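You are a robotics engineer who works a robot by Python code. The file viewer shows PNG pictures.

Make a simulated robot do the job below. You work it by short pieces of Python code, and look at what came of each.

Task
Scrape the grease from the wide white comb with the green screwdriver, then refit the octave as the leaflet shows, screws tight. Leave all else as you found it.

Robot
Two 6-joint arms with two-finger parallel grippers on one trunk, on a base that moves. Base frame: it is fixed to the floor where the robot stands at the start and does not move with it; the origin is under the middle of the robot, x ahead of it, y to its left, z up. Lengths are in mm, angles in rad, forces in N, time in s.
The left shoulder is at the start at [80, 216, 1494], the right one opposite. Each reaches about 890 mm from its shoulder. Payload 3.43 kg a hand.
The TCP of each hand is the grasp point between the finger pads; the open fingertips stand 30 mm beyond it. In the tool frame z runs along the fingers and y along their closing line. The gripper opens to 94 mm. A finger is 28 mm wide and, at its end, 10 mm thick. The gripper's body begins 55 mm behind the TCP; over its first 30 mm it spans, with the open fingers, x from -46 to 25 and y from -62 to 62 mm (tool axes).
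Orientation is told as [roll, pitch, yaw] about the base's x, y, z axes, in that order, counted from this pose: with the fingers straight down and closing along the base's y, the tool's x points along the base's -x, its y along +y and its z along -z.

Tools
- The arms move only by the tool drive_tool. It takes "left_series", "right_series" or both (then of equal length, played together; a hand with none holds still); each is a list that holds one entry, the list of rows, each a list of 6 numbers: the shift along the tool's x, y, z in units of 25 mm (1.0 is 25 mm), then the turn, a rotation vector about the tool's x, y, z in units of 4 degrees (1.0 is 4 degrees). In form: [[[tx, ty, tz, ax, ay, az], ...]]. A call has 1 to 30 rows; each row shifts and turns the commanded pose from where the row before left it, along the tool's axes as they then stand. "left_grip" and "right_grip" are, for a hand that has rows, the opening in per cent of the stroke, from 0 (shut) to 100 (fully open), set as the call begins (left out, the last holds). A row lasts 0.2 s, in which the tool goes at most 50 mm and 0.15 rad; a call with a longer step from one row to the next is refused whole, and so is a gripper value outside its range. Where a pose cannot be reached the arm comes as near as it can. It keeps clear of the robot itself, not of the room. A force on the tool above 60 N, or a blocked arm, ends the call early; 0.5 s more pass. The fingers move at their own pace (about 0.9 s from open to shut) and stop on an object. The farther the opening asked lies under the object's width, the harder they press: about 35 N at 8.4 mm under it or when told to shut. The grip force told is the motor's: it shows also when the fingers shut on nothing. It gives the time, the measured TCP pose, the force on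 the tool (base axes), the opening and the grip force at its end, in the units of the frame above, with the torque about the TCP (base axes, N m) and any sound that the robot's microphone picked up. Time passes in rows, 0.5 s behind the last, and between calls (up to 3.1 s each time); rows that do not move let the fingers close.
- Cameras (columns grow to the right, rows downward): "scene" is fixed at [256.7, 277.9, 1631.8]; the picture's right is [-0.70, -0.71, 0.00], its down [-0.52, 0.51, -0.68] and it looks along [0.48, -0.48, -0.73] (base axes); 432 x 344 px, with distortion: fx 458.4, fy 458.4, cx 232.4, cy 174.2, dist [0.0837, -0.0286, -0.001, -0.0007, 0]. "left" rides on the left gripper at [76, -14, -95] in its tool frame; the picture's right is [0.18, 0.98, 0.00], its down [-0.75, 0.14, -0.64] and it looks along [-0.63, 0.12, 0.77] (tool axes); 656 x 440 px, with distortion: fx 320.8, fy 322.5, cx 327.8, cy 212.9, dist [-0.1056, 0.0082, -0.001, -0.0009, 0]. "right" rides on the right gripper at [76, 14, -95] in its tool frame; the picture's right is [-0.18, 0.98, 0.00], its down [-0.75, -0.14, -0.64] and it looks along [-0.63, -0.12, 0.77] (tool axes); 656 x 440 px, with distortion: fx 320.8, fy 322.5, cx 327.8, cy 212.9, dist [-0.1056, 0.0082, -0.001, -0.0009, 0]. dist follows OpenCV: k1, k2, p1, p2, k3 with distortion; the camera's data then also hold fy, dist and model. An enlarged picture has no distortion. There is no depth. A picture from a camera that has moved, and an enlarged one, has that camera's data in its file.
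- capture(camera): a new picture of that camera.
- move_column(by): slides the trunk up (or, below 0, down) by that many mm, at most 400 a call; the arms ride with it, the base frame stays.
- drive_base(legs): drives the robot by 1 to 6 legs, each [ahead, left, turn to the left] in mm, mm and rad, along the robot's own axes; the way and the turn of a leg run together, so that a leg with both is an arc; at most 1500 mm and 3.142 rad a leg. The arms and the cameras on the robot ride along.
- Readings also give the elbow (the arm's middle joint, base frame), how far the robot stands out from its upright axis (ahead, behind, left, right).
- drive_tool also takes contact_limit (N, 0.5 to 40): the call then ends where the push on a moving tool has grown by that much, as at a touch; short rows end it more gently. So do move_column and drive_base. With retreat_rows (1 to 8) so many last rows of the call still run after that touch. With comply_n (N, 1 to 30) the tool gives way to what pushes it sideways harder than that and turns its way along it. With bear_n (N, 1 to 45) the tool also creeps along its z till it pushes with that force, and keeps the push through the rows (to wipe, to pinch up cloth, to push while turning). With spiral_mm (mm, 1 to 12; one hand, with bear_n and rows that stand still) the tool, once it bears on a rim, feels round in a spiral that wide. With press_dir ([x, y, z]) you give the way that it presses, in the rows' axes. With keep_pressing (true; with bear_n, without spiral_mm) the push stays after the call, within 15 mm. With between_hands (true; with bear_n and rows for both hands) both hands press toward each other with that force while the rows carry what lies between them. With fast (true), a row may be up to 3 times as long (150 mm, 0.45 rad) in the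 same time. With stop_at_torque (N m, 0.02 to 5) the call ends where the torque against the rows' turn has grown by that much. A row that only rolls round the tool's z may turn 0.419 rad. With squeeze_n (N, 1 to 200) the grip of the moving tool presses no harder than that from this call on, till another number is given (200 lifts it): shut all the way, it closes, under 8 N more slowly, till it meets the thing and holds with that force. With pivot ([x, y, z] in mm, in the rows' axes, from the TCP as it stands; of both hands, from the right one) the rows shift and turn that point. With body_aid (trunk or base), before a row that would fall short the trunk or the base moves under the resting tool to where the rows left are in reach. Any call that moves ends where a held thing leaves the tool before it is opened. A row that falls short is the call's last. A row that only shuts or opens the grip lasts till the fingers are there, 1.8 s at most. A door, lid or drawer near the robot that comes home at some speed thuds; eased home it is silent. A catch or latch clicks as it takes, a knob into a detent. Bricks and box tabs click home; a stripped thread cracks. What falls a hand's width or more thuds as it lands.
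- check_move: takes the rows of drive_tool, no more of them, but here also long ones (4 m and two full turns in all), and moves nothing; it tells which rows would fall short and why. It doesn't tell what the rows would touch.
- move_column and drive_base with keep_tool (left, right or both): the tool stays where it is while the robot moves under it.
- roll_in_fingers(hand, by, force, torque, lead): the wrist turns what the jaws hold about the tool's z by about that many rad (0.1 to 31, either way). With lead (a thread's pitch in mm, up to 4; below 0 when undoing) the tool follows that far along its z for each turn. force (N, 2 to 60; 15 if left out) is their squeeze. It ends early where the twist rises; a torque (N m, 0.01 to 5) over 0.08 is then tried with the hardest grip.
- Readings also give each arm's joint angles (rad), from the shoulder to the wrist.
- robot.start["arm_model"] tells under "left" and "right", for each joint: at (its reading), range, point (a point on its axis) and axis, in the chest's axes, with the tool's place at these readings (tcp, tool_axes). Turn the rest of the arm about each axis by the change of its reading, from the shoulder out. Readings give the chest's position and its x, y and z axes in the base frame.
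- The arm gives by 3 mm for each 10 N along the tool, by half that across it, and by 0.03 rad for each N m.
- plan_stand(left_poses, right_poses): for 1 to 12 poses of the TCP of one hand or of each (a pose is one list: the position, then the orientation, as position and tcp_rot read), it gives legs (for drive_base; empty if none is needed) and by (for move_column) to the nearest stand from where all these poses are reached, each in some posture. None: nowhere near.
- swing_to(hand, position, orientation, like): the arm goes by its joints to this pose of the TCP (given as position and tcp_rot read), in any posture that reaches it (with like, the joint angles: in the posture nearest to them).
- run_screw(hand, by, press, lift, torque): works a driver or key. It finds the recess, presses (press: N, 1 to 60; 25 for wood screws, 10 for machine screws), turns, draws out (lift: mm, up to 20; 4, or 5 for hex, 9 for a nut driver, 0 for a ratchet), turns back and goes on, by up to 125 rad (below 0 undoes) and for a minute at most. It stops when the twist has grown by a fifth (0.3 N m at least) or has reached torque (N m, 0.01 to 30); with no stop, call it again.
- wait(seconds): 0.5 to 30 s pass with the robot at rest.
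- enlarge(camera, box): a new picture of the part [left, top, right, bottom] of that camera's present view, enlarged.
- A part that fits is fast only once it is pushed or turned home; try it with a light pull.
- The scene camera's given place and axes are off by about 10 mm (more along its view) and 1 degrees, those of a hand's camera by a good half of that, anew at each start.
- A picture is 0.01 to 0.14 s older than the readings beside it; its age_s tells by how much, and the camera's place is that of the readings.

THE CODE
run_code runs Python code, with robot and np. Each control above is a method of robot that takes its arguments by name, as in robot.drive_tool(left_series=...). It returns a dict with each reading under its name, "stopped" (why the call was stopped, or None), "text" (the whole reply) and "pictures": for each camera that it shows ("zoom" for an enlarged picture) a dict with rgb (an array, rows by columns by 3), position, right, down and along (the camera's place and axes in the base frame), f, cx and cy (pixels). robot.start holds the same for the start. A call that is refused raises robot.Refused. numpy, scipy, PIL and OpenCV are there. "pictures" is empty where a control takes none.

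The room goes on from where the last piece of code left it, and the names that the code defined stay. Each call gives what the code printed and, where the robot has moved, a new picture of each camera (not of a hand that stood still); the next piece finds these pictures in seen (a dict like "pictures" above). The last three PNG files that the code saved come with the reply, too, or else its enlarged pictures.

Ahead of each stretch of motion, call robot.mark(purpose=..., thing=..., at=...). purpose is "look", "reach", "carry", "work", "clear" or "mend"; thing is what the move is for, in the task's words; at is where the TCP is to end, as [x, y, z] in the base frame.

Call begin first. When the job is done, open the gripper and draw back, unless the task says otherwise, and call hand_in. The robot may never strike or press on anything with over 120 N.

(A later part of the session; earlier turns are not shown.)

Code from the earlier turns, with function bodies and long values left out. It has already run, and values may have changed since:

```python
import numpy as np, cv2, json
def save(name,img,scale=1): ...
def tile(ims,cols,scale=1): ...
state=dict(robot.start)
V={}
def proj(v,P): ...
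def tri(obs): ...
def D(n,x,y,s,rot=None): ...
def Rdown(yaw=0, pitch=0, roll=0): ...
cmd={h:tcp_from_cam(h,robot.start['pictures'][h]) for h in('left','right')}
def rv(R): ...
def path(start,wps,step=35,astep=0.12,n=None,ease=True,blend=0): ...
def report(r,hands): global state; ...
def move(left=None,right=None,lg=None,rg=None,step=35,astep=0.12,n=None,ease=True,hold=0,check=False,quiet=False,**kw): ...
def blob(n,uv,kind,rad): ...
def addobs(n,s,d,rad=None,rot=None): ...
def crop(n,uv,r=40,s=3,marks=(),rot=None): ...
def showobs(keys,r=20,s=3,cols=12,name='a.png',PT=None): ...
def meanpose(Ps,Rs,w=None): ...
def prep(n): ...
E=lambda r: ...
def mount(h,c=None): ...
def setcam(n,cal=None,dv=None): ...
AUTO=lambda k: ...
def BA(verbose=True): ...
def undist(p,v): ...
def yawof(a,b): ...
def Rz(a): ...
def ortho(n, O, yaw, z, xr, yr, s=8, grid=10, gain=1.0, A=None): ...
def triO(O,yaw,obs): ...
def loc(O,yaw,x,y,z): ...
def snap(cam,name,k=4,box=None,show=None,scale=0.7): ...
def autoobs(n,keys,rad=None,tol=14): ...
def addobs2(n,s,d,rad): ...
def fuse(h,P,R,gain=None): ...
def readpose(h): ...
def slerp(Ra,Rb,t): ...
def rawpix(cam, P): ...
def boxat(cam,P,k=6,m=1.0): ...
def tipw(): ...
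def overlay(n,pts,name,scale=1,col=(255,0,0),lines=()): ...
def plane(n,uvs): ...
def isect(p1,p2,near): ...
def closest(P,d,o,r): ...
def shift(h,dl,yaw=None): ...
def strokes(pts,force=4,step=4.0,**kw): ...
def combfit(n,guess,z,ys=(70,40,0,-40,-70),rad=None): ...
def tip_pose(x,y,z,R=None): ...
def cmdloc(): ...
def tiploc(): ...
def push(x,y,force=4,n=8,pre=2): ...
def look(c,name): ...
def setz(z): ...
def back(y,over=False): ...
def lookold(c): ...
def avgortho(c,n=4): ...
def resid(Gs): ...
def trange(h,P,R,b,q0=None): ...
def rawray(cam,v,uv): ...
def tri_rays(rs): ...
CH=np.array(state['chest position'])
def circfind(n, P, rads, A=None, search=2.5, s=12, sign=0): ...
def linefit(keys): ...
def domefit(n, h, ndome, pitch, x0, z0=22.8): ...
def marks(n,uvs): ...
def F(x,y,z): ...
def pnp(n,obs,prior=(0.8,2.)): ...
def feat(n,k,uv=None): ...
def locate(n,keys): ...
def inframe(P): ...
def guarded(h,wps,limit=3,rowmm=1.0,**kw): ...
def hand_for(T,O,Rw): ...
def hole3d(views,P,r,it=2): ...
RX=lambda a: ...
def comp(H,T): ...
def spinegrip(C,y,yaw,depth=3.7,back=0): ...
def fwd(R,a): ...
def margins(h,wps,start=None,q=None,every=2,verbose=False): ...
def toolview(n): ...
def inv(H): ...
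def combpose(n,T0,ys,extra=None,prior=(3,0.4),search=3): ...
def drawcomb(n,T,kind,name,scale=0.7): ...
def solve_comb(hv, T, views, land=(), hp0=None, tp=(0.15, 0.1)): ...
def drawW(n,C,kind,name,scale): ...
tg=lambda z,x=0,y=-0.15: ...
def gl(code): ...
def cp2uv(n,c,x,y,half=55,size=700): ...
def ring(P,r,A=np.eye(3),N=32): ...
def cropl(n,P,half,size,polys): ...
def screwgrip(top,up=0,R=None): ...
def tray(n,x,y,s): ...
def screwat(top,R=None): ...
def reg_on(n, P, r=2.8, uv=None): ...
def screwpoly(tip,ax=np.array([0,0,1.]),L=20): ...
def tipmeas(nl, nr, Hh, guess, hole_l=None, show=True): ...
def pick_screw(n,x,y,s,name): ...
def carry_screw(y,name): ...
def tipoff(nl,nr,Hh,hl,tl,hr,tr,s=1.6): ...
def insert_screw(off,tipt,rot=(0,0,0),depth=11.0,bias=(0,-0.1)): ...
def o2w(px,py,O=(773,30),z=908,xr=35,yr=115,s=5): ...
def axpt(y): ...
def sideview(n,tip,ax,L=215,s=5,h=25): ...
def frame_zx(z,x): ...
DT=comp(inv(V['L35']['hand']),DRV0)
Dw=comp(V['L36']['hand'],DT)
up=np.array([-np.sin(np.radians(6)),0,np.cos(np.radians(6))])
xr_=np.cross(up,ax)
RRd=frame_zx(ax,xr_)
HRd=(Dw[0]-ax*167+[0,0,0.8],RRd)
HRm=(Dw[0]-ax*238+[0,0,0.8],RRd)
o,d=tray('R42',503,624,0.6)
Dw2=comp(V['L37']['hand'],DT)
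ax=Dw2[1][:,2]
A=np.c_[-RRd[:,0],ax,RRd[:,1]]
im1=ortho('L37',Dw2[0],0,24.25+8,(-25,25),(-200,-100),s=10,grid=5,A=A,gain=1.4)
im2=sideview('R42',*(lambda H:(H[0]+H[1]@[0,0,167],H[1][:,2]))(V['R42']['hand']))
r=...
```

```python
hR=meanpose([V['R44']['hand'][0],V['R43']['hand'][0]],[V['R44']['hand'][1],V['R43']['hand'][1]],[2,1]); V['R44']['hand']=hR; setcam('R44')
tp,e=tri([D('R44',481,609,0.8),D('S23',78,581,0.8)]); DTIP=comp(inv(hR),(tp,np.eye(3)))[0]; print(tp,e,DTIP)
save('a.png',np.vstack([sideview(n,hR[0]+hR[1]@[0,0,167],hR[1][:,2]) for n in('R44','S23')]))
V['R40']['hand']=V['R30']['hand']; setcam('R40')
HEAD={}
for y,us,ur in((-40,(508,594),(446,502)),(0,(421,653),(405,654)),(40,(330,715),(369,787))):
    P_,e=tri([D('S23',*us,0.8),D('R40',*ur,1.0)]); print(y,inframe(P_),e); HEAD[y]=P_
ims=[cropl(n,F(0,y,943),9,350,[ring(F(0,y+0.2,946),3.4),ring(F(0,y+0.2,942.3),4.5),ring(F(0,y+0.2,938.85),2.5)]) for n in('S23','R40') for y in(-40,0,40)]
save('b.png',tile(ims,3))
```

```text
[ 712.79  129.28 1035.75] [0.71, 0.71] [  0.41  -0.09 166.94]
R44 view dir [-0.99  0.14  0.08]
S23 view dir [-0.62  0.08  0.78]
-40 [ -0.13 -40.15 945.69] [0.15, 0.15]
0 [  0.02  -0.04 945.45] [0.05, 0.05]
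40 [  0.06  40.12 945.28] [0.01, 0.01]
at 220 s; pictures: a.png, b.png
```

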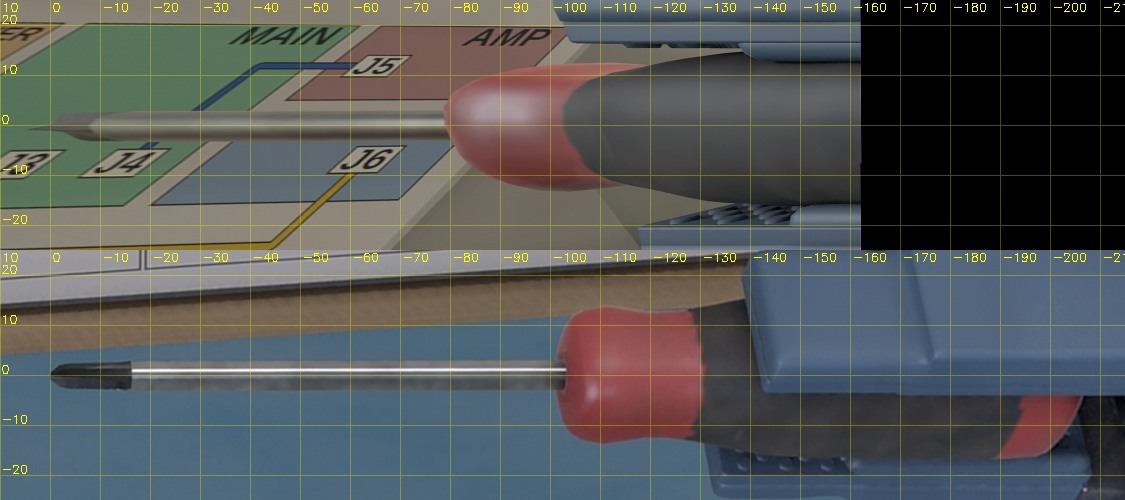

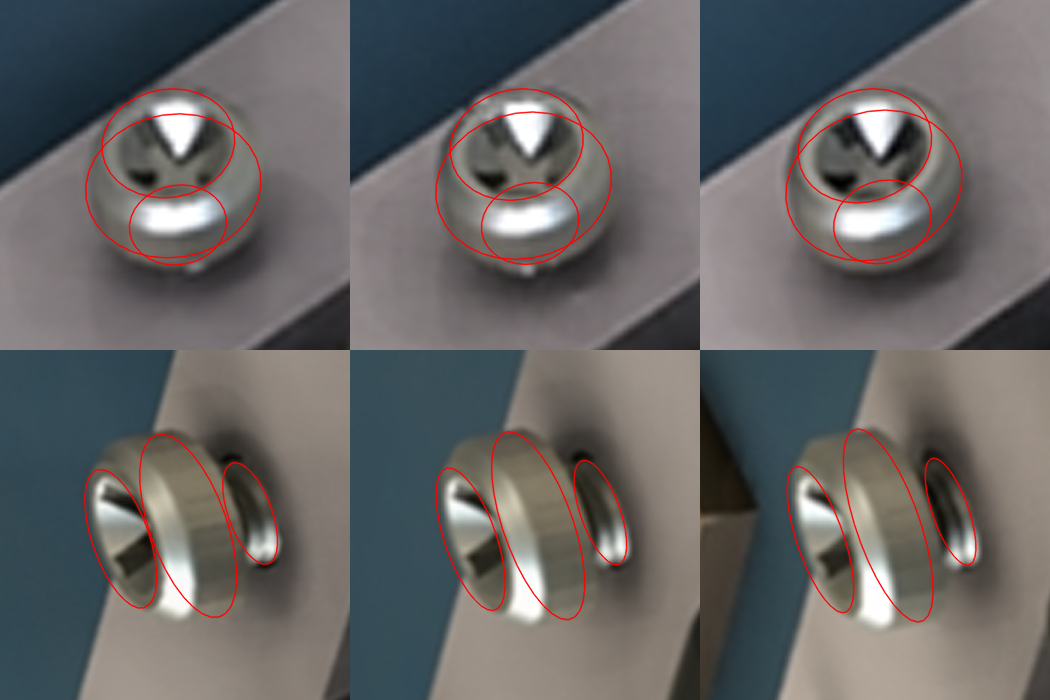

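```python
fuse('right',hR[0],hR[1],0.8)
xy0=np.array(state['robot x, y, heading']); c0_=np.array(state['chest position']); print(xy0,c0_,CH)
robot.mark(purpose="carry",thing="red screwdriver",at=[float(v) for v in cmd['right'][0]-[100,0,0]])
r=robot.drive_base(legs=[[-100,0,0]])
print(r['text'][:1400])
```

```text
[138.7   2.   -0. ] [ 136.8    0.3 1494.1] [ 135.2    0.4 1493.3]
clock: 221.5
left_position: [594.6, 303.2, 1085.8]
left_tcp_rot: [-0.12, -0.009, 1.431]
left_wrist_force: [0.3, 0.3, -0.5]
left_moment: [0.02, 0.03, 0.01]
left_finger_gap: 39.8
left_grasp_force: 0.1
left_joint angles: [0.194, 0.384, 0.0, 1.677, 0.033, -1.948, 1.251]
left_elbow: [283.8, 247.0, 1175.3]
right_position: [585.9, -36.2, 1037.5]
right_tcp_rot: [1.574, -0.11, -0.144]
right_wrist_force: [0.3, 0.3, -0.6]
right_moment: [-0.09, 0.01, 0.01]
right_finger_gap: 29.6
right_grasp_force: 34.5
right_joint angles: [0.052, 0.33, 0.0, 0.941, 1.6, -1.485, -0.407]
right_elbow: [268.1, -224.0, 1167.2]
trunk travel left (down, up): [-826.0, 14.0]
robot x, y, heading: [34.2, 0.8, 0.0]
stands out: [604.0, 361.0, 353.0, 305.0]
chest position: [29.3, -0.5, 1493.6]
chest axes: [[1.0, 0.0001, 0.0031], [-0.0001, 1.0, 0.0], [-0.0031, 0.0, 1.0]]
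at 221 s; pictures: scene, right, left
```

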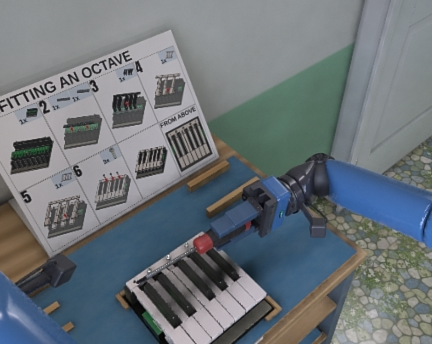

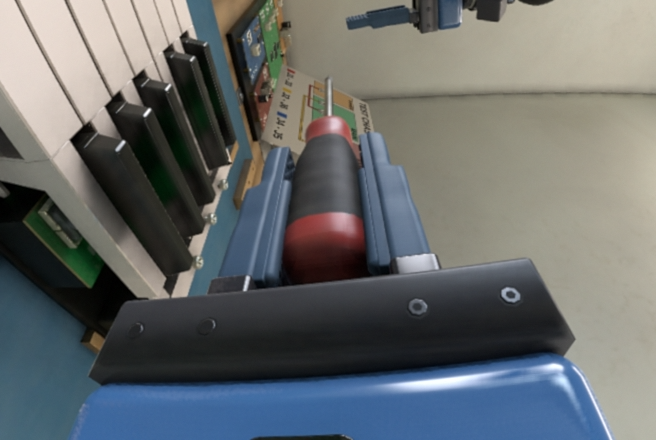

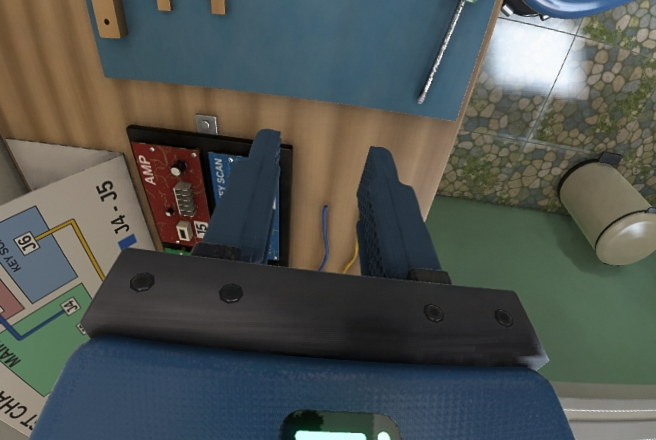

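```python
state.update({k:v for k,v in r.items() if k!='pictures'})
dB=np.array([-104.3,-1.0,0.6])
for h in('left','right'): cmd[h]=(cmd[h][0]+dB,cmd[h][1])
CH=CH+dB*[1,1,0]
for h in('left','right'): print(h,readpose(h)[0]-cmd[h][0],np.degrees(rv(readpose(h)[1]@cmd[h][1].T)))
DTIP=np.array([0.4,-0.2,167.0])
HEAD={y:F(0,y+0.05,945.6) for y in(-40,0,40)}
RV=Rdown(10)
def drvat(tip,R): return (np.array(tip)-R@DTIP,R)
Pr,Rr=cmd['right']; tip0=Pr+Rr@DTIP; print(tip0)
wr=[drvat(tip0+[12,-30,-12],fwd(slerp(Rr,RV,0.33),3)),drvat([645,50,1000],fwd(slerp(Rr,RV,0.66),4)),drvat(HEAD[-40]+[-2,5,24],slerp(Rr,RV,0.96)),drvat(HEAD[-40]+[0,0,9],RV)]
margins('right',wr,verbose=True)
for p,R_ in path(cmd['right'],wr,step=28,astep=0.11): print(p,p+R_@DTIP)
move(right=wr,step=28,astep=0.11,check=True)
```

```text
left [-1.1 -0.8  0.2] [ 0.11 -0.15  0.02]
right [0.38 0.85 1.91] [-0.14 -0.2  -0.09]
[ 608.79  128.32 1036.21]
[ 589.56  -39.24 1052.11] [ 0.06  0.31  0.    1.11  1.47 -1.48 -0.27] 0.0
[ 596.9   -43.21 1082.14] [ 0.04  0.31  0.    1.35  1.23 -1.52 -0.07] 0.0
[ 605.17  -45.27 1109.14] [ 0.    0.35  0.    1.5   1.   -1.61  0.08] 0.0
[ 616.81  -40.4  1125.13] [-0.06  0.42  0.    1.56  0.78 -1.71  0.18] 0.0
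[ 628.44  -35.53 1141.13] [-0.14  0.51  0.    1.56  0.56 -1.83  0.22] 0.0
[ 643.11  -25.12 1140.21] [-0.23  0.61  0.    1.44  0.34 -1.9   0.21] 0.0
[ 658.17  -14.   1137.11] [-0.31  0.73  0.    1.26  0.12 -1.93  0.19] 0.0
[ 664.62   -5.49 1121.6 ] [-0.36  0.78  0.    1.11  0.   -1.89  0.19] 0.0
right err 0.0 min [-0.36  0.31  0.    1.11  0.   -1.93 -0.27] max [ 0.06  0.78  0.    1.56  1.47 -1.48  0.22]
[ 586.72  -37.7  1040.5 ] [ 609.52  127.65 1035.13]
[ 589.29  -39.09 1051.02] [ 611.14  125.47 1032.83]
[ 592.72  -40.95 1065.05] [ 613.41  121.   1029.93]
[ 596.15  -42.8  1079.07] [ 615.81  114.78 1027.39]
[ 599.58  -44.66 1093.1 ] [ 618.37  106.84 1025.4 ]
[ 603.22  -46.09 1106.46] [ 621.27   97.67 1023.42]
[ 608.65  -43.82 1113.93] [ 626.04   90.55 1016.3 ]
[ 614.09  -41.54 1121.4 ] [ 630.85   81.95 1010.23]
[ 619.52  -39.27 1128.87] [ 635.7    71.99 1005.38]
[ 624.96  -36.99 1136.34] [ 640.61   60.81 1001.88]
[ 630.57  -34.38 1142.79] [645.43  48.92 998.81]
[ 637.61  -29.18 1141.34] [649.16  38.95 989.31]
[ 644.64  -23.99 1139.9 ] [652.87  28.21 981.48]
[ 651.68  -18.79 1138.45] [656.59  16.89 975.38]
[ 658.72  -13.59 1137.  ] [660.36   5.15 971.06]
[ 663.22   -8.69 1130.1 ] [663.1   -2.86 963.2 ]
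[ 664.62   -5.49 1121.6 ] [664.26  -5.76 954.6 ]
17 rows: every row is in reach
at 221 s; pictures: scene
```

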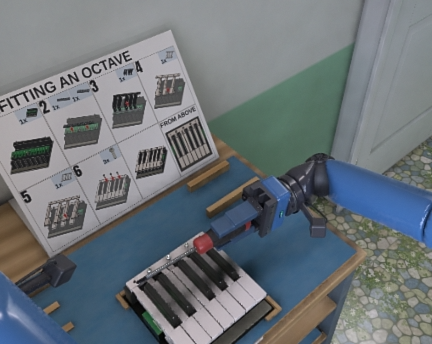

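```python
robot.mark(purpose="reach",thing="right-hand screw",at=[float(v) for v in wr[-1][0]])
r=move(right=wr,step=28,astep=0.11)
snap('right','R45',k=6,box=[280,30,380,130],show='a.png',scale=1.5)
snap('scene','S24',k=6,box=[150,210,222,270],show='b.png',scale=2)
```

```text
> right joints allow a turn about the tool's z of: [2.793, -3.142]
right t=225.2 pos [ 668.3   -4.2 1120.7] d_cmd [ 3.68  1.29 -0.9 ] drot [ 0.06 -0.34  0.03] F [-0.4, -0.5, -1.5] M [0.01, 0.03, -0.02] gap 29.6 grip 34.9 q [-0.367, 0.766, 0.0, 1.136, -0.002, -1.897, 0.19] chest z 1493.5
right cam-cmd [ 2.83  1.77 -0.78] [ 0.06 -0.39  0.04] | read-cmd [ 3.68  1.29 -0.9 ] [ 0.06 -0.34  0.03] | fk-cmd [ 2.24  2.28 -0.13] [-0.01 -0.32  0.1 ]
at 225 s; pictures: scene, right, left, a.png, b.png
```

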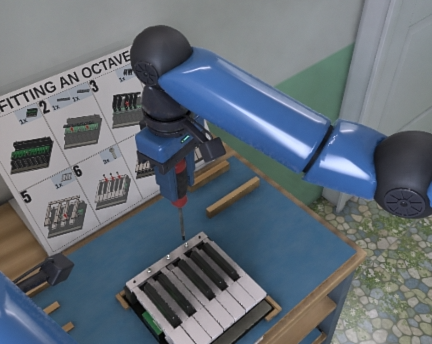

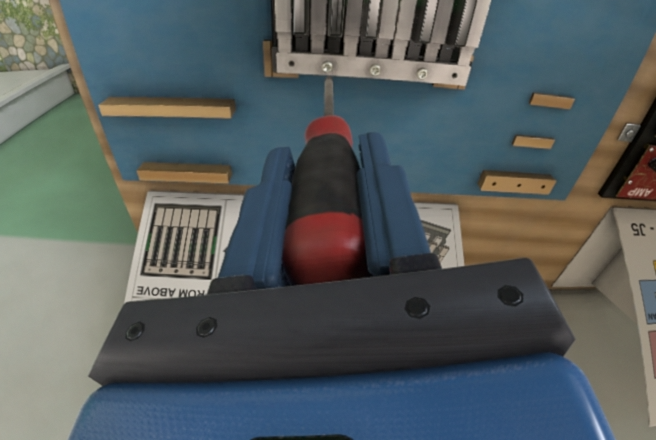

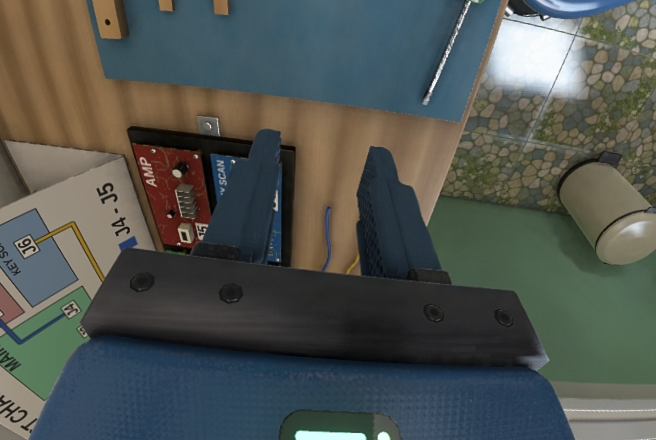

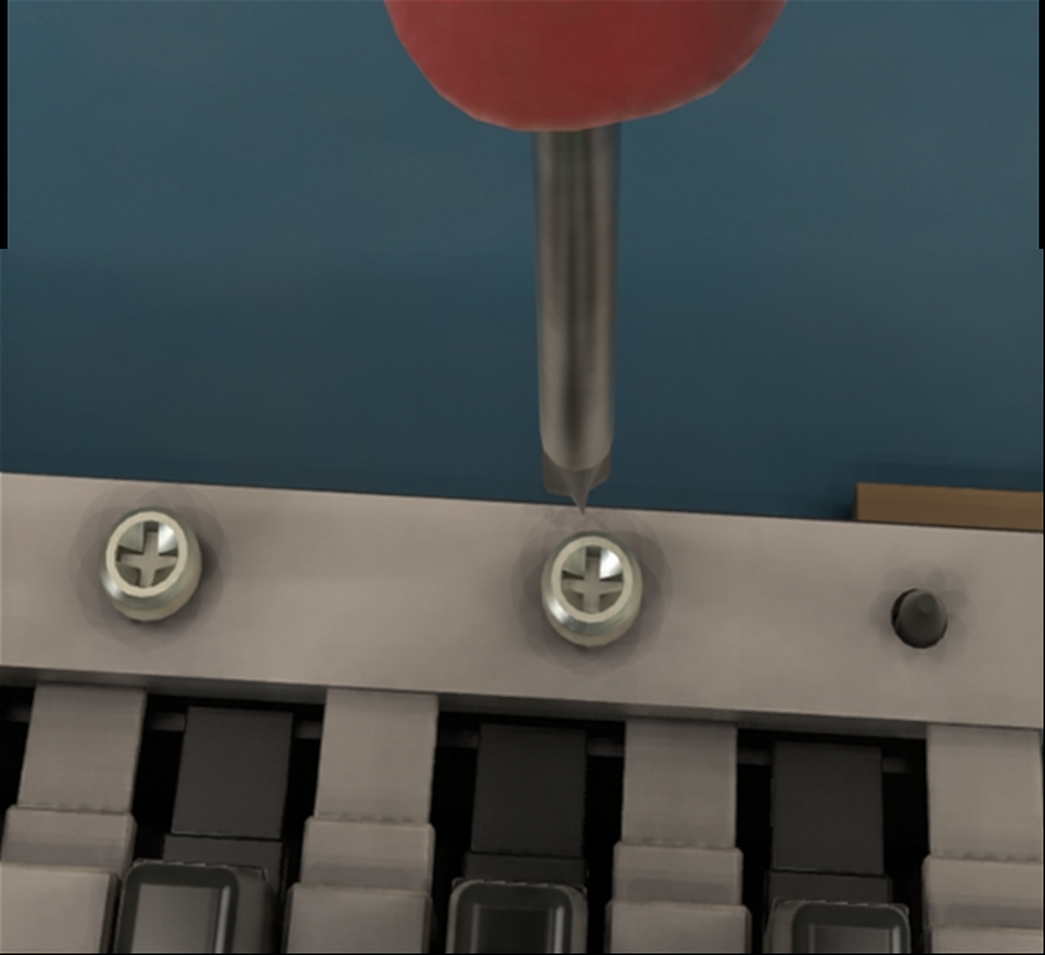

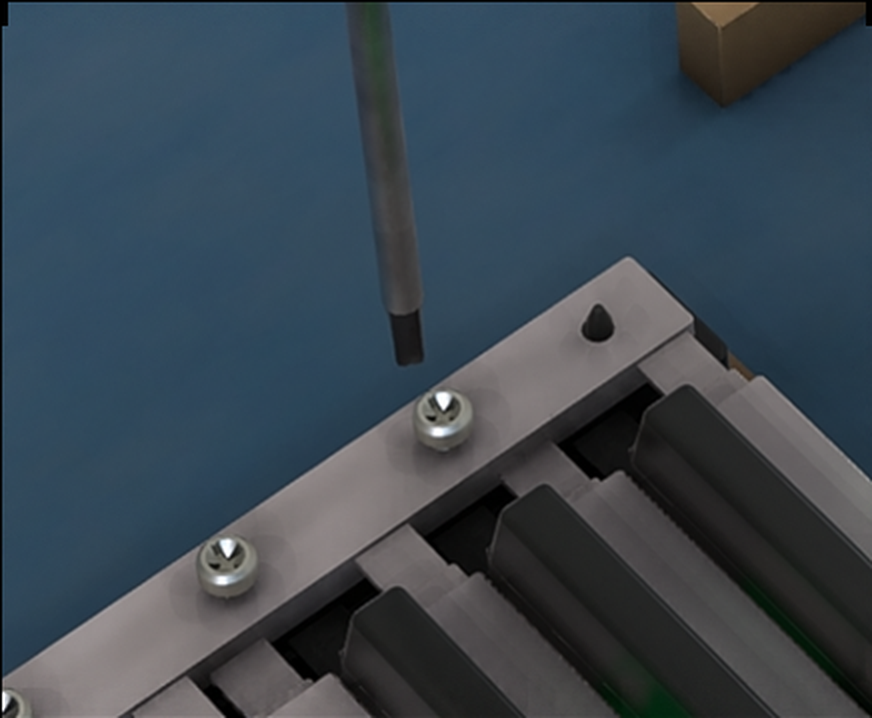

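```python
print(reg_on('R45',HEAD[-40],uv=D('R45',592,580,1.5)[1]), proj(V['R45'],HEAD[0])-D('R45',151,558,1.5)[1])
print('scene',proj(V['S24'],HEAD[-40])-D('S24',442,409,2)[1])
hR=V['R45']['hand']; tipw_=hR[0]+hR[1]@DTIP; print(tipw_-HEAD[-40], np.degrees(rv(hR[1]@RV.T)))
def drvpoly(t,a): return [ring(t-a*15,3.0),ring(t-a*60,3.0),ring(t,1.0),[t,t-a*60]]
ims=[cropl(n,HEAD[-40]+[0,0,10],18,700,drvpoly(tipw_,hR[1][:,2])+[ring(HEAD[-40],3.4)]) for n in('R45','S24')]
save('a.png',tile(ims,2))
```

```text
[-0.12 -0.51 -0.03] [3.18 1.82]
scene [-1.01 -1.07]
[4.2  1.2  8.13] [ 0.06 -0.36  0.04]
at 225 s; pictures: a.png
```

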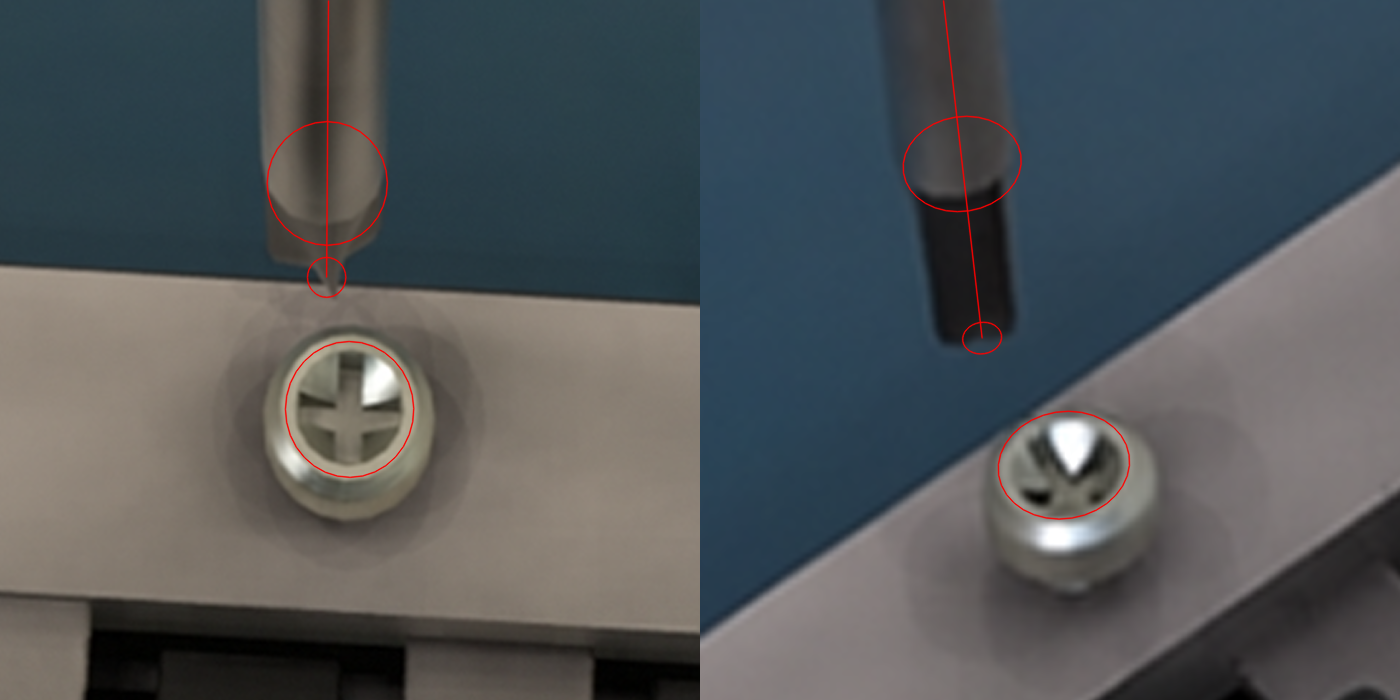

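```python
DTIP=np.array([-0.2,0,167.0])
fuse('right',hR[0],hR[1],1.0)
tgt=drvat(HEAD[-40]+[0,0,5],RV)
r=move(right=[tgt],n=3)
snap('right','R46',k=6,box=[295,45,365,105])
snap('scene','S25',k=6,box=[150,210,222,270])
def aimcheck(nr,ns,y):
    uv=circfind(nr,HEAD[y],[2.9,3.55],search=3)[0]; print(reg_on(nr,HEAD[y],uv=uv))
    hR=V[nr]['hand']; t=hR[0]+hR[1]@DTIP; print('tip-head',t-HEAD[y],'tilt',np.degrees(np.cross([0,0,-1],hR[1][:,2])))
    ims=[cropl(n,HEAD[y]+[0,0,8],15,700,drvpoly(t,hR[1][:,2])+[ring(HEAD[y],3.4)]) for n in(nr,ns)]
    save('a.png',tile(ims,2)); return hR,t-HEAD[y]
hR,off=aimcheck('R46','S25',-40)
```

```text
> right joints allow a turn about the tool's z of: [2.793, -3.142]
right t=226.2 pos [ 662.8   -4.5 1116.5] d_cmd [-1.26  1.29 -1.1 ] drot [-0.41  0.04 -0.03] F [-0.5, -0.6, -1.5] M [0.02, -0.01, 0.04] gap 29.6 grip 34.9 q [-0.368, 0.756, 0.0, 1.145, -0.005, -1.902, 0.192] chest z 1493.5
right cam-cmd [ 0.28 -0.17 -1.35] [-0.18  0.04 -0.06] | read-cmd [-1.26  1.29 -1.1 ] [-0.41  0.04 -0.03] | fk-cmd [-0.8   0.92  0.79] [-0.28 -0.06 -0.01]
[0.58 0.03 0.17]
tip-head [-0.04 -0.28  3.95] tilt [-0.3   0.04  0.  ]
at 226 s; pictures: scene, right, a.png
```

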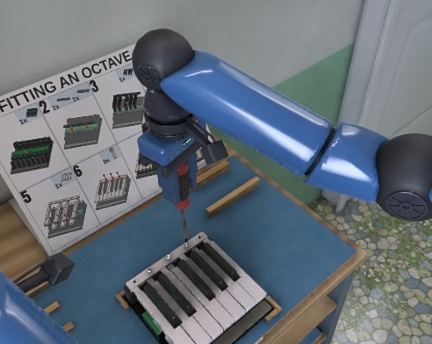

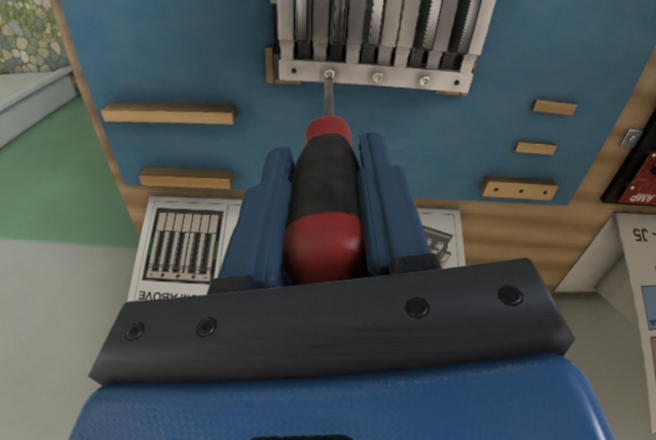

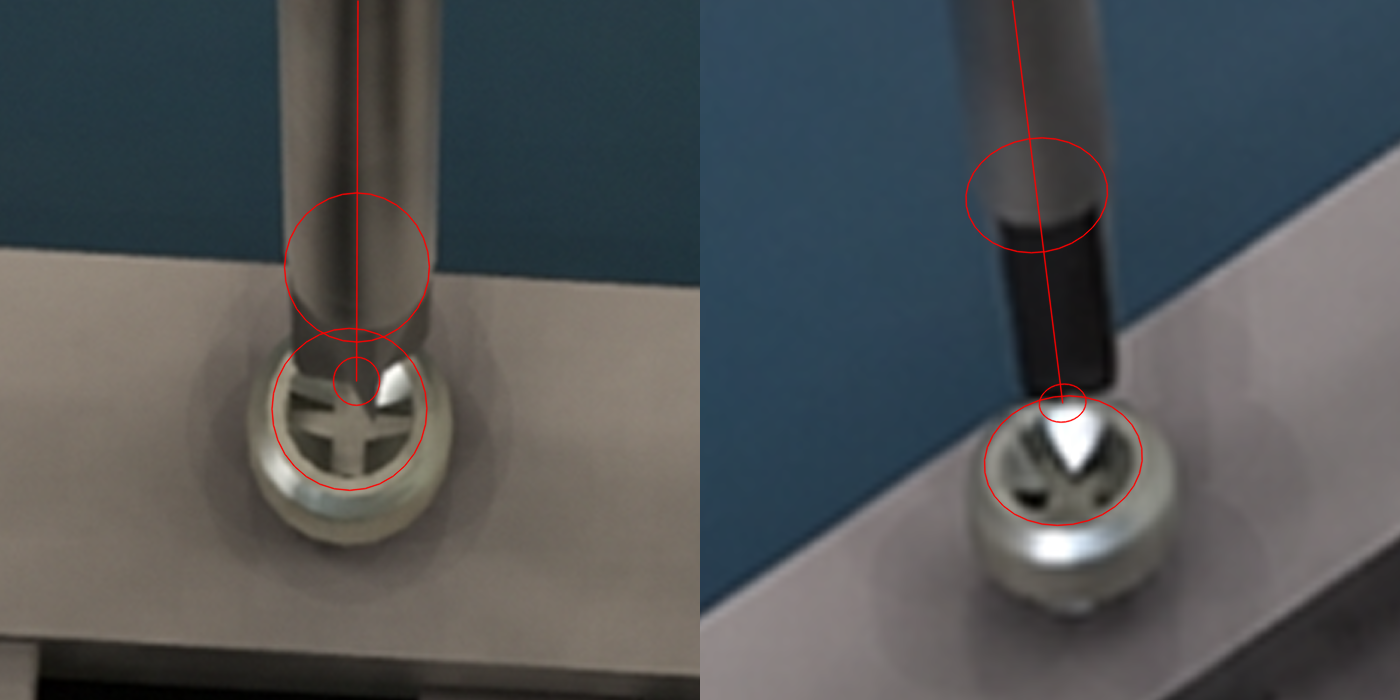

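```python
robot.mark(purpose="work",thing="right-hand screw",at=[float(v) for v in drvat(HEAD[-40]-[0,0,5],RV)[0]])
r=robot.run_screw(hand='right',by=40,press=10,lift=4)
print(r['text'])
state.update({k:v for k,v in r.items() if k!='pictures'})
snap('scene','S26',k=6,box=[130,210,222,285],show='b.png',scale=2)
```

```text
clock: 288.9
left_position: [599.1, 303.3, 1085.0]
left_tcp_rot: [-0.116, -0.009, 1.431]
left_wrist_force: [-0.2, -0.1, -0.6]
left_moment: [0.0, 0.02, -0.01]
left_finger_gap: 39.8
left_grasp_force: 0.0
left_joint angles: [0.194, 0.384, 0.0, 1.677, 0.033, -1.948, 1.251]
left_elbow: [283.8, 247.0, 1175.3]
right_position: [663.9, -6.0, 1113.8]
right_tcp_rot: [-0.004, -0.005, -1.764]
right_wrist_force: [0.0, 0.4, -0.9]
right_moment: [0.0, 0.01, -0.02]
right_finger_gap: 29.6
right_grasp_force: 35.5
right_joint angles: [-0.365, 0.752, 0.0, 1.136, -0.002, -1.89, 2.129]
right_elbow: [370.6, -117.8, 1256.7]
trunk travel left (down, up): [-826.0, 14.0]
robot x, y, heading: [34.2, 0.8, 0.0]
stands out: [681.0, 361.0, 353.0, 306.0]
chest position: [34.9, 0.3, 1493.5]
chest axes: [[1.0, 0.0, -0.0004], [0.0, 1.0, 0.0], [0.0004, 0.0, 1.0]]
turned: 16.424
at 289 s; pictures: scene, right, b.png
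```

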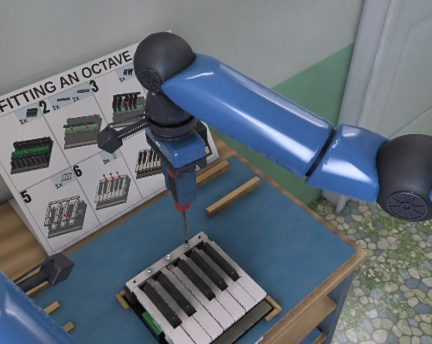

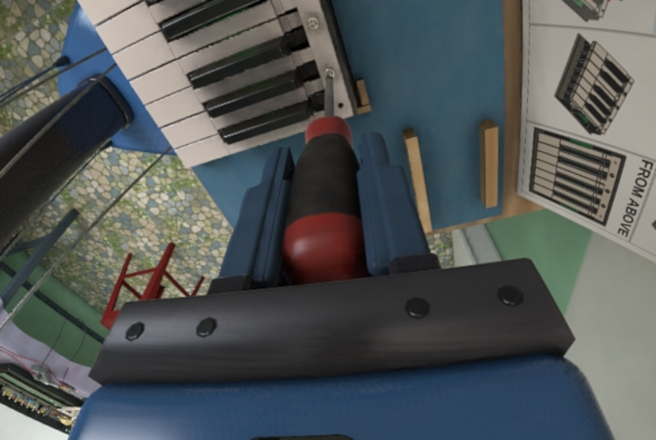

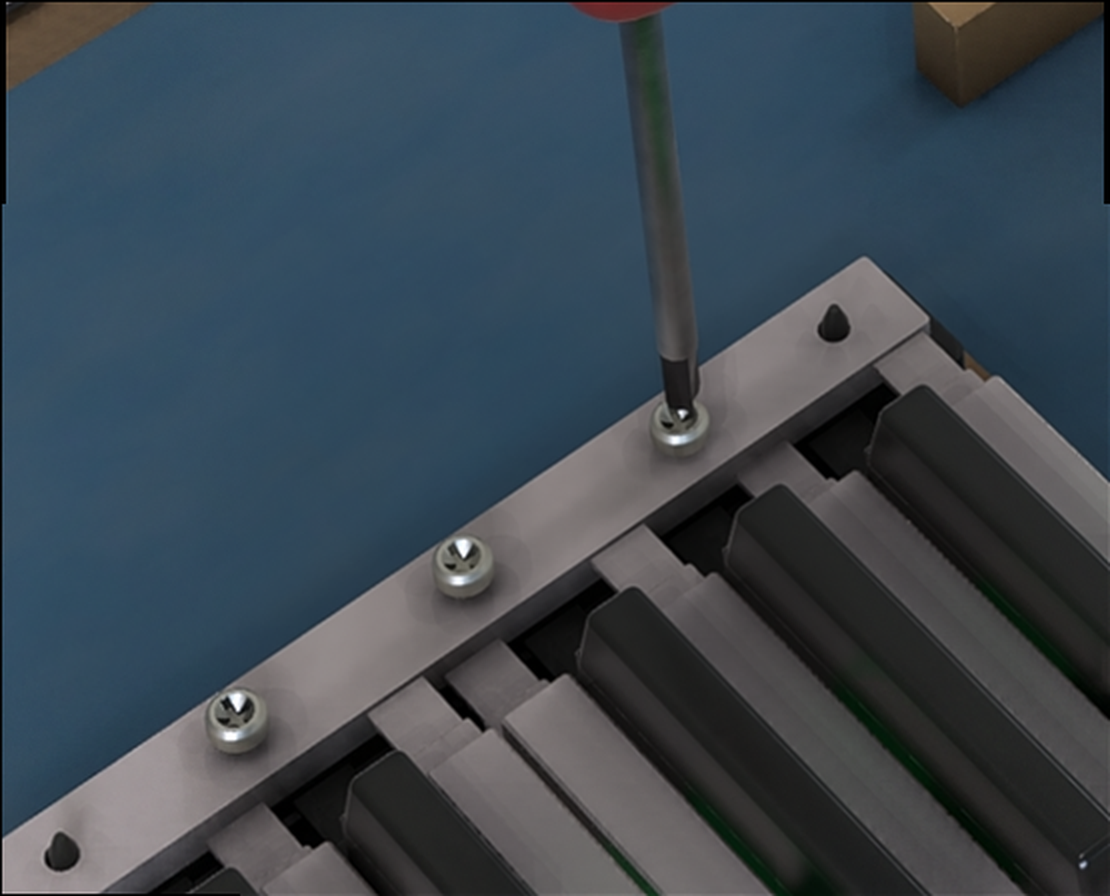

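```python
r=robot.run_screw(hand='right',by=20,press=10,lift=4)
print(r['text'])
state.update({k:v for k,v in r.items() if k!='pictures'})
snap('scene','S27',k=6,box=[130,210,222,285],show='b.png',scale=2)
```

```text
clock: 331.3
left_position: [599.0, 303.3, 1084.9]
left_tcp_rot: [-0.116, -0.009, 1.431]
left_wrist_force: [0.0, -0.5, 0.2]
left_moment: [0.03, 0.01, 0.0]
left_finger_gap: 39.8
left_grasp_force: 0.1
left_joint angles: [0.194, 0.384, 0.0, 1.677, 0.033, -1.948, 1.251]
left_elbow: [283.8, 247.0, 1175.3]
right_position: [665.1, -5.3, 1106.2]
right_tcp_rot: [-0.005, 0.0, -0.906]
right_wrist_force: [-1.3, -0.3, 0.9]
right_moment: [-0.03, 0.18, 0.0]
right_finger_gap: 29.6
right_grasp_force: 34.9
right_joint angles: [-0.365, 0.75, 0.0, 1.119, -0.002, -1.871, 1.271]
right_elbow: [370.5, -115.8, 1251.1]
trunk travel left (down, up): [-826.0, 14.0]
robot x, y, heading: [34.3, 0.8, 0.0]
stands out: [683.0, 361.0, 353.0, 306.0]
chest position: [34.9, 0.4, 1493.4]
chest axes: [[1.0, 0.0, -0.0004], [0.0, 1.0, -0.0001], [0.0004, 0.0001, 1.0]]
turned: 11.868
stopped: the twist has grown
at 331 s; pictures: scene, right, b.png
```

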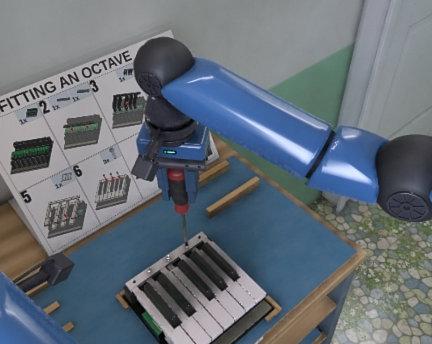

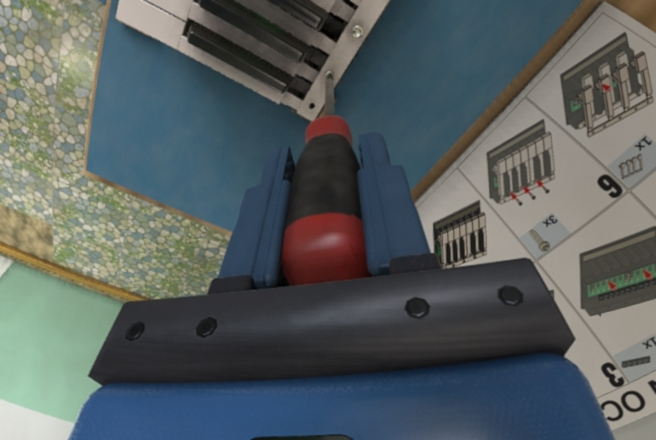

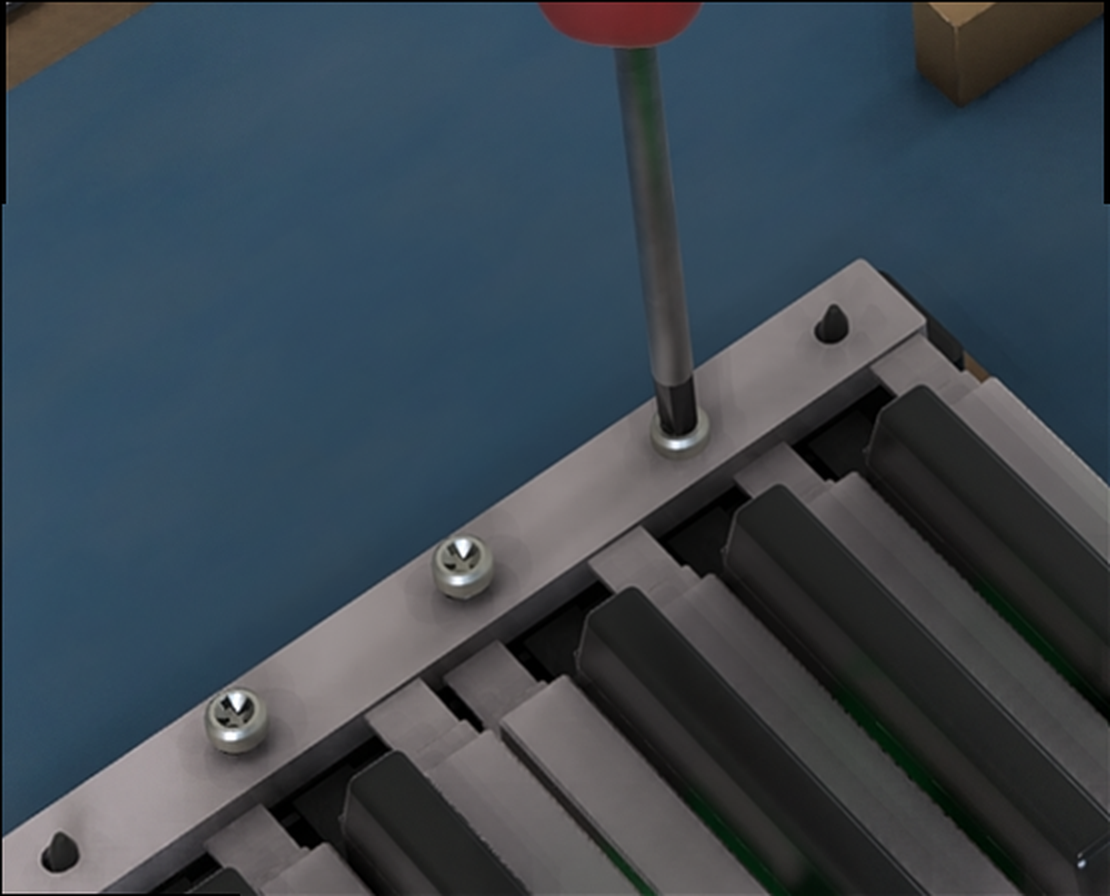

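```python
q0_=state['right_joint angles'][6]; z0_=state['right_position'][2]
rows=[[0,0,0,0,0,0]]*4+[[0,0,0,0,0,0.015/np.radians(4)]]*24
r=robot.drive_tool(right_series=[rows],bear_n=16,stop_at_torque=0.45)
print(r['stopped']); print({k:r[k] for k in r if k.startswith('right') or k in('clock','sound')}); print([l for l in r['text'].split('\n') if not l.startswith(('left','right','chest','stands','trunk','robot'))])
print('turned',r['right_joint angles'][6]-q0_,'dz',r['right_position'][2]-z0_)
state.update({k:v for k,v in r.items() if k!='pictures'})
snap('scene','S28',k=6,box=[150,210,222,270],show='b.png',scale=2)
```

```text
None
{'clock': 340.9, 'right_position': [663.3, -6.9, 1107.1], 'right_tcp_rot': [0.0, 0.004, -1.258], 'right_wrist_force': [-2.1, -0.1, 15.1], 'right_moment': [-0.07, 0.24, 0.22], 'right_finger_gap': 29.6, 'right_grasp_force': 34.9, 'right_joint angles': [-0.361, 0.752, 0.0, 1.11, 0.003, -1.862, 1.621], 'right_elbow': [370.4, -116.5, 1255.9], "right joints allow a turn about the tool's z of": [1.222, -4.538]}
['clock: 340.9']
turned 0.3500000000000001 dz 0.8999999999998636
at 341 s; pictures: scene, right, b.png
```

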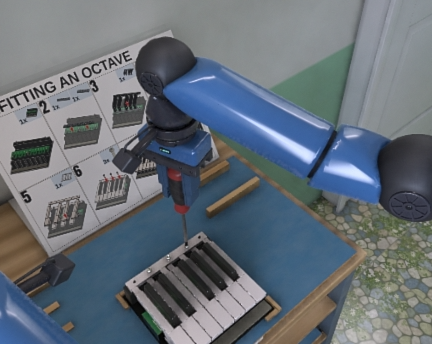

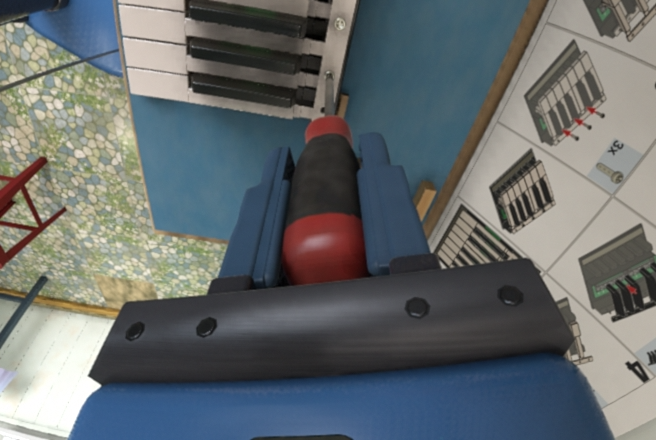

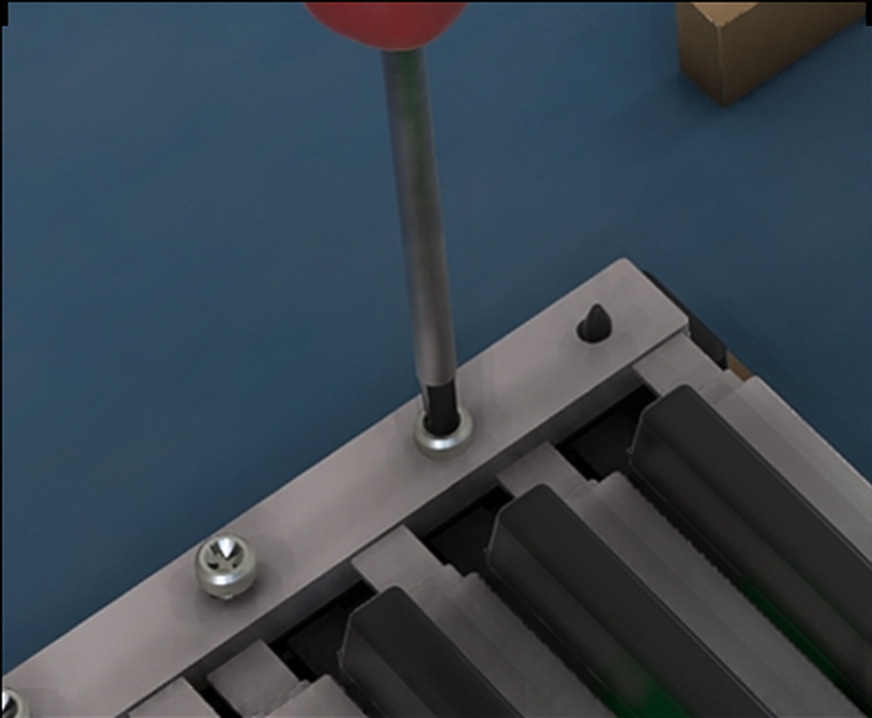

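```python
q0_=state['right_joint angles'][6]; z0_=state['right_position'][2]
rows=[[0,0,0,0,0,0]]*1+[[0,0,0,0,0,0.012/np.radians(4)]]*25
r=robot.drive_tool(right_series=[rows],bear_n=16,stop_at_torque=0.25)
print(r['stopped']); print({k:r[k] for k in r if k.startswith('right') or k in('clock','sound')}); print([l for l in r['text'].split('\n') if not l.startswith(('left','right','chest','stands','trunk','robot'))])
print('turned',r['right_joint angles'][6]-q0_,'dz',r['right_position'][2]-z0_)
state.update({k:v for k,v in r.items() if k!='pictures'})
snap('scene','S29',k=6,box=[150,210,222,270],show='b.png',scale=2)
```

```text
stopped in row 16 (right hand): the torque grew by the amount asked; the commanded pose is now the measured one
{'clock': 346.2, 'right_position': [665.6, -4.5, 1106.4], 'right_tcp_rot': [-0.006, -0.005, -1.406], 'right_wrist_force': [-1.4, -0.3, 1.3], 'right_moment': [-0.07, 0.27, 0.2], 'right_finger_gap': 29.6, 'right_grasp_force': 35.2, 'right_joint angles': [-0.367, 0.756, 0.0, 1.11, -0.003, -1.873, 1.772], 'right_elbow': [371.6, -117.2, 1254.4], "right joints allow a turn about the tool's z of": [1.222, -4.712]}
['clock: 346.2', 'stopped in row 16 (right hand): the torque grew by the amount asked; the commanded pose is now the measured one']
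turned 0.15100000000000002 dz -0.6999999999998181
at 346 s; pictures: scene, right, b.png
```

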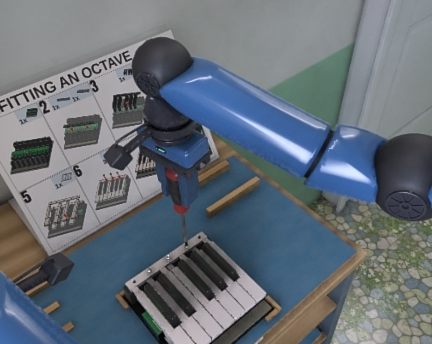

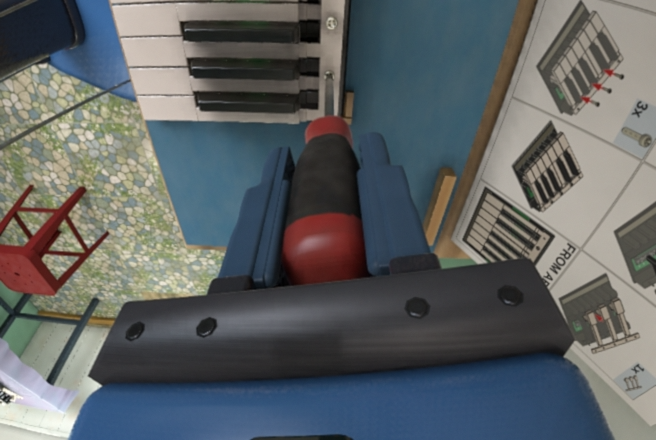

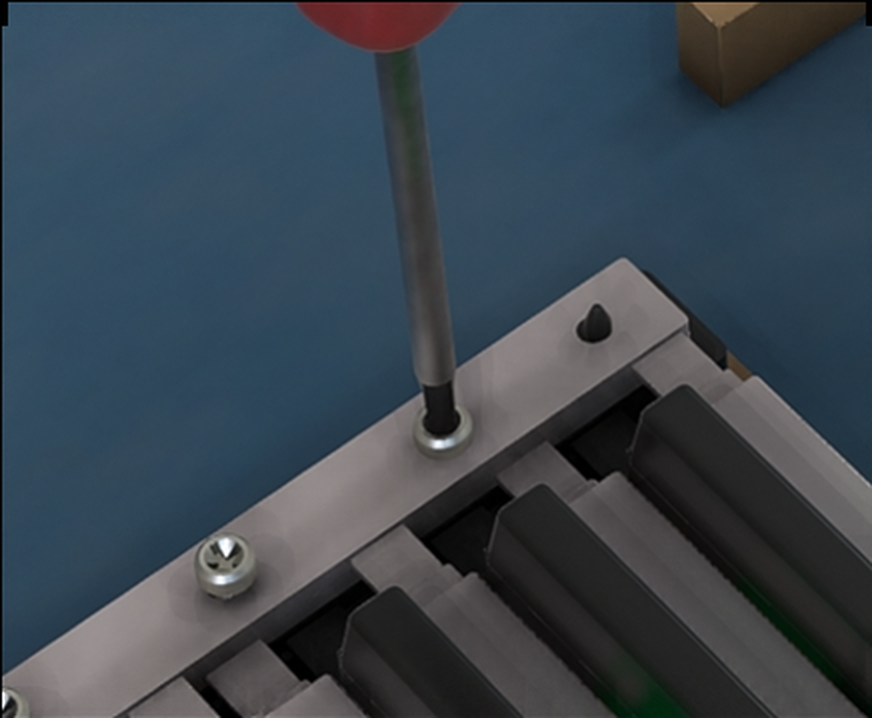

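```python
snap('right','R47',k=6,box=[295,45,365,105])
hp=meanpose([V['R47']['hand'][0],readpose('right')[0]],[V['R47']['hand'][1],readpose('right')[1]],[2,1])
Rn=hp[1]; tipn=HEAD[-40]*[1,1,0]+[0,0,(hp[0]+Rn@DTIP)[2]]
print('tip by readings',inframe(hp[0]+Rn@DTIP))
cmd['right']=(tipn-Rn@DTIP,Rn)
def upright(R,dyaw=0): return frame_zx([0,0,-1],Rz(dyaw)@R[:,0])
R2_=upright(Rn,9)
robot.mark(purpose="reach",thing="middle screw",at=[float(v) for v in drvat(HEAD[0]+[0,0,5],R2_)[0]])
wr=[drvat(tipn+[0,0,2],Rz(7)@Rn),drvat(tipn+[0,0,14],R2_),drvat(HEAD[0]+[0,-8,8],R2_),drvat(HEAD[0]+[0,0,5.5],R2_)]
r=move(right=wr,step=9,astep=0.06)
snap('right','R48',k=6,box=[260,30,400,130],show='c.png',scale=1.2)
snap('scene','S30',k=6,box=[140,215,212,275],show='b.png',scale=2)
hR,off=aimcheck('R48','S30',0)
```

```text
right cam-cmd [  0.86   0.76 -11.16] [ -0.51  -0.   -90.56] | read-cmd [  1.54   1.29 -11.2 ] [ -0.5   -0.04 -90.56] | fk-cmd [ 1.    0.89 -8.78] [ -0.48  -0.   -90.55]
tip by readings [  0.27 -40.02 939.42]
  > right joints allow a turn about the tool's z of: [1.222, -4.538]
right t=348.4 pos [ 667.    33.8 1116.6] d_cmd [ 0.49 -0.56 -1.5 ] drot [ 0.05 -0.34 -0.46] F [-0.5, -0.4, -0.6] M [-0.02, -0.01, 0.0] gap 29.6 grip 35.4 q [-0.426, 0.812, 0.0, 1.033, -0.002, -1.838, 1.681] chest z 1494.1
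right cam-cmd [ 0.72  0.32 -2.08] [-0.03 -0.44 -0.43] | read-cmd [ 0.49 -0.56 -1.5 ] [ 0.05 -0.34 -0.46] | fk-cmd [ 1.91 -0.35 -0.9 ] [ 0.06 -0.43 -0.38]
[-0.61  0.17 -0.08]
tip-head [1.13 0.07 3.64] tilt [ 0.01 -0.39  0.  ]
at 348 s; pictures: scene, right, c.png, b.png, a.png
```

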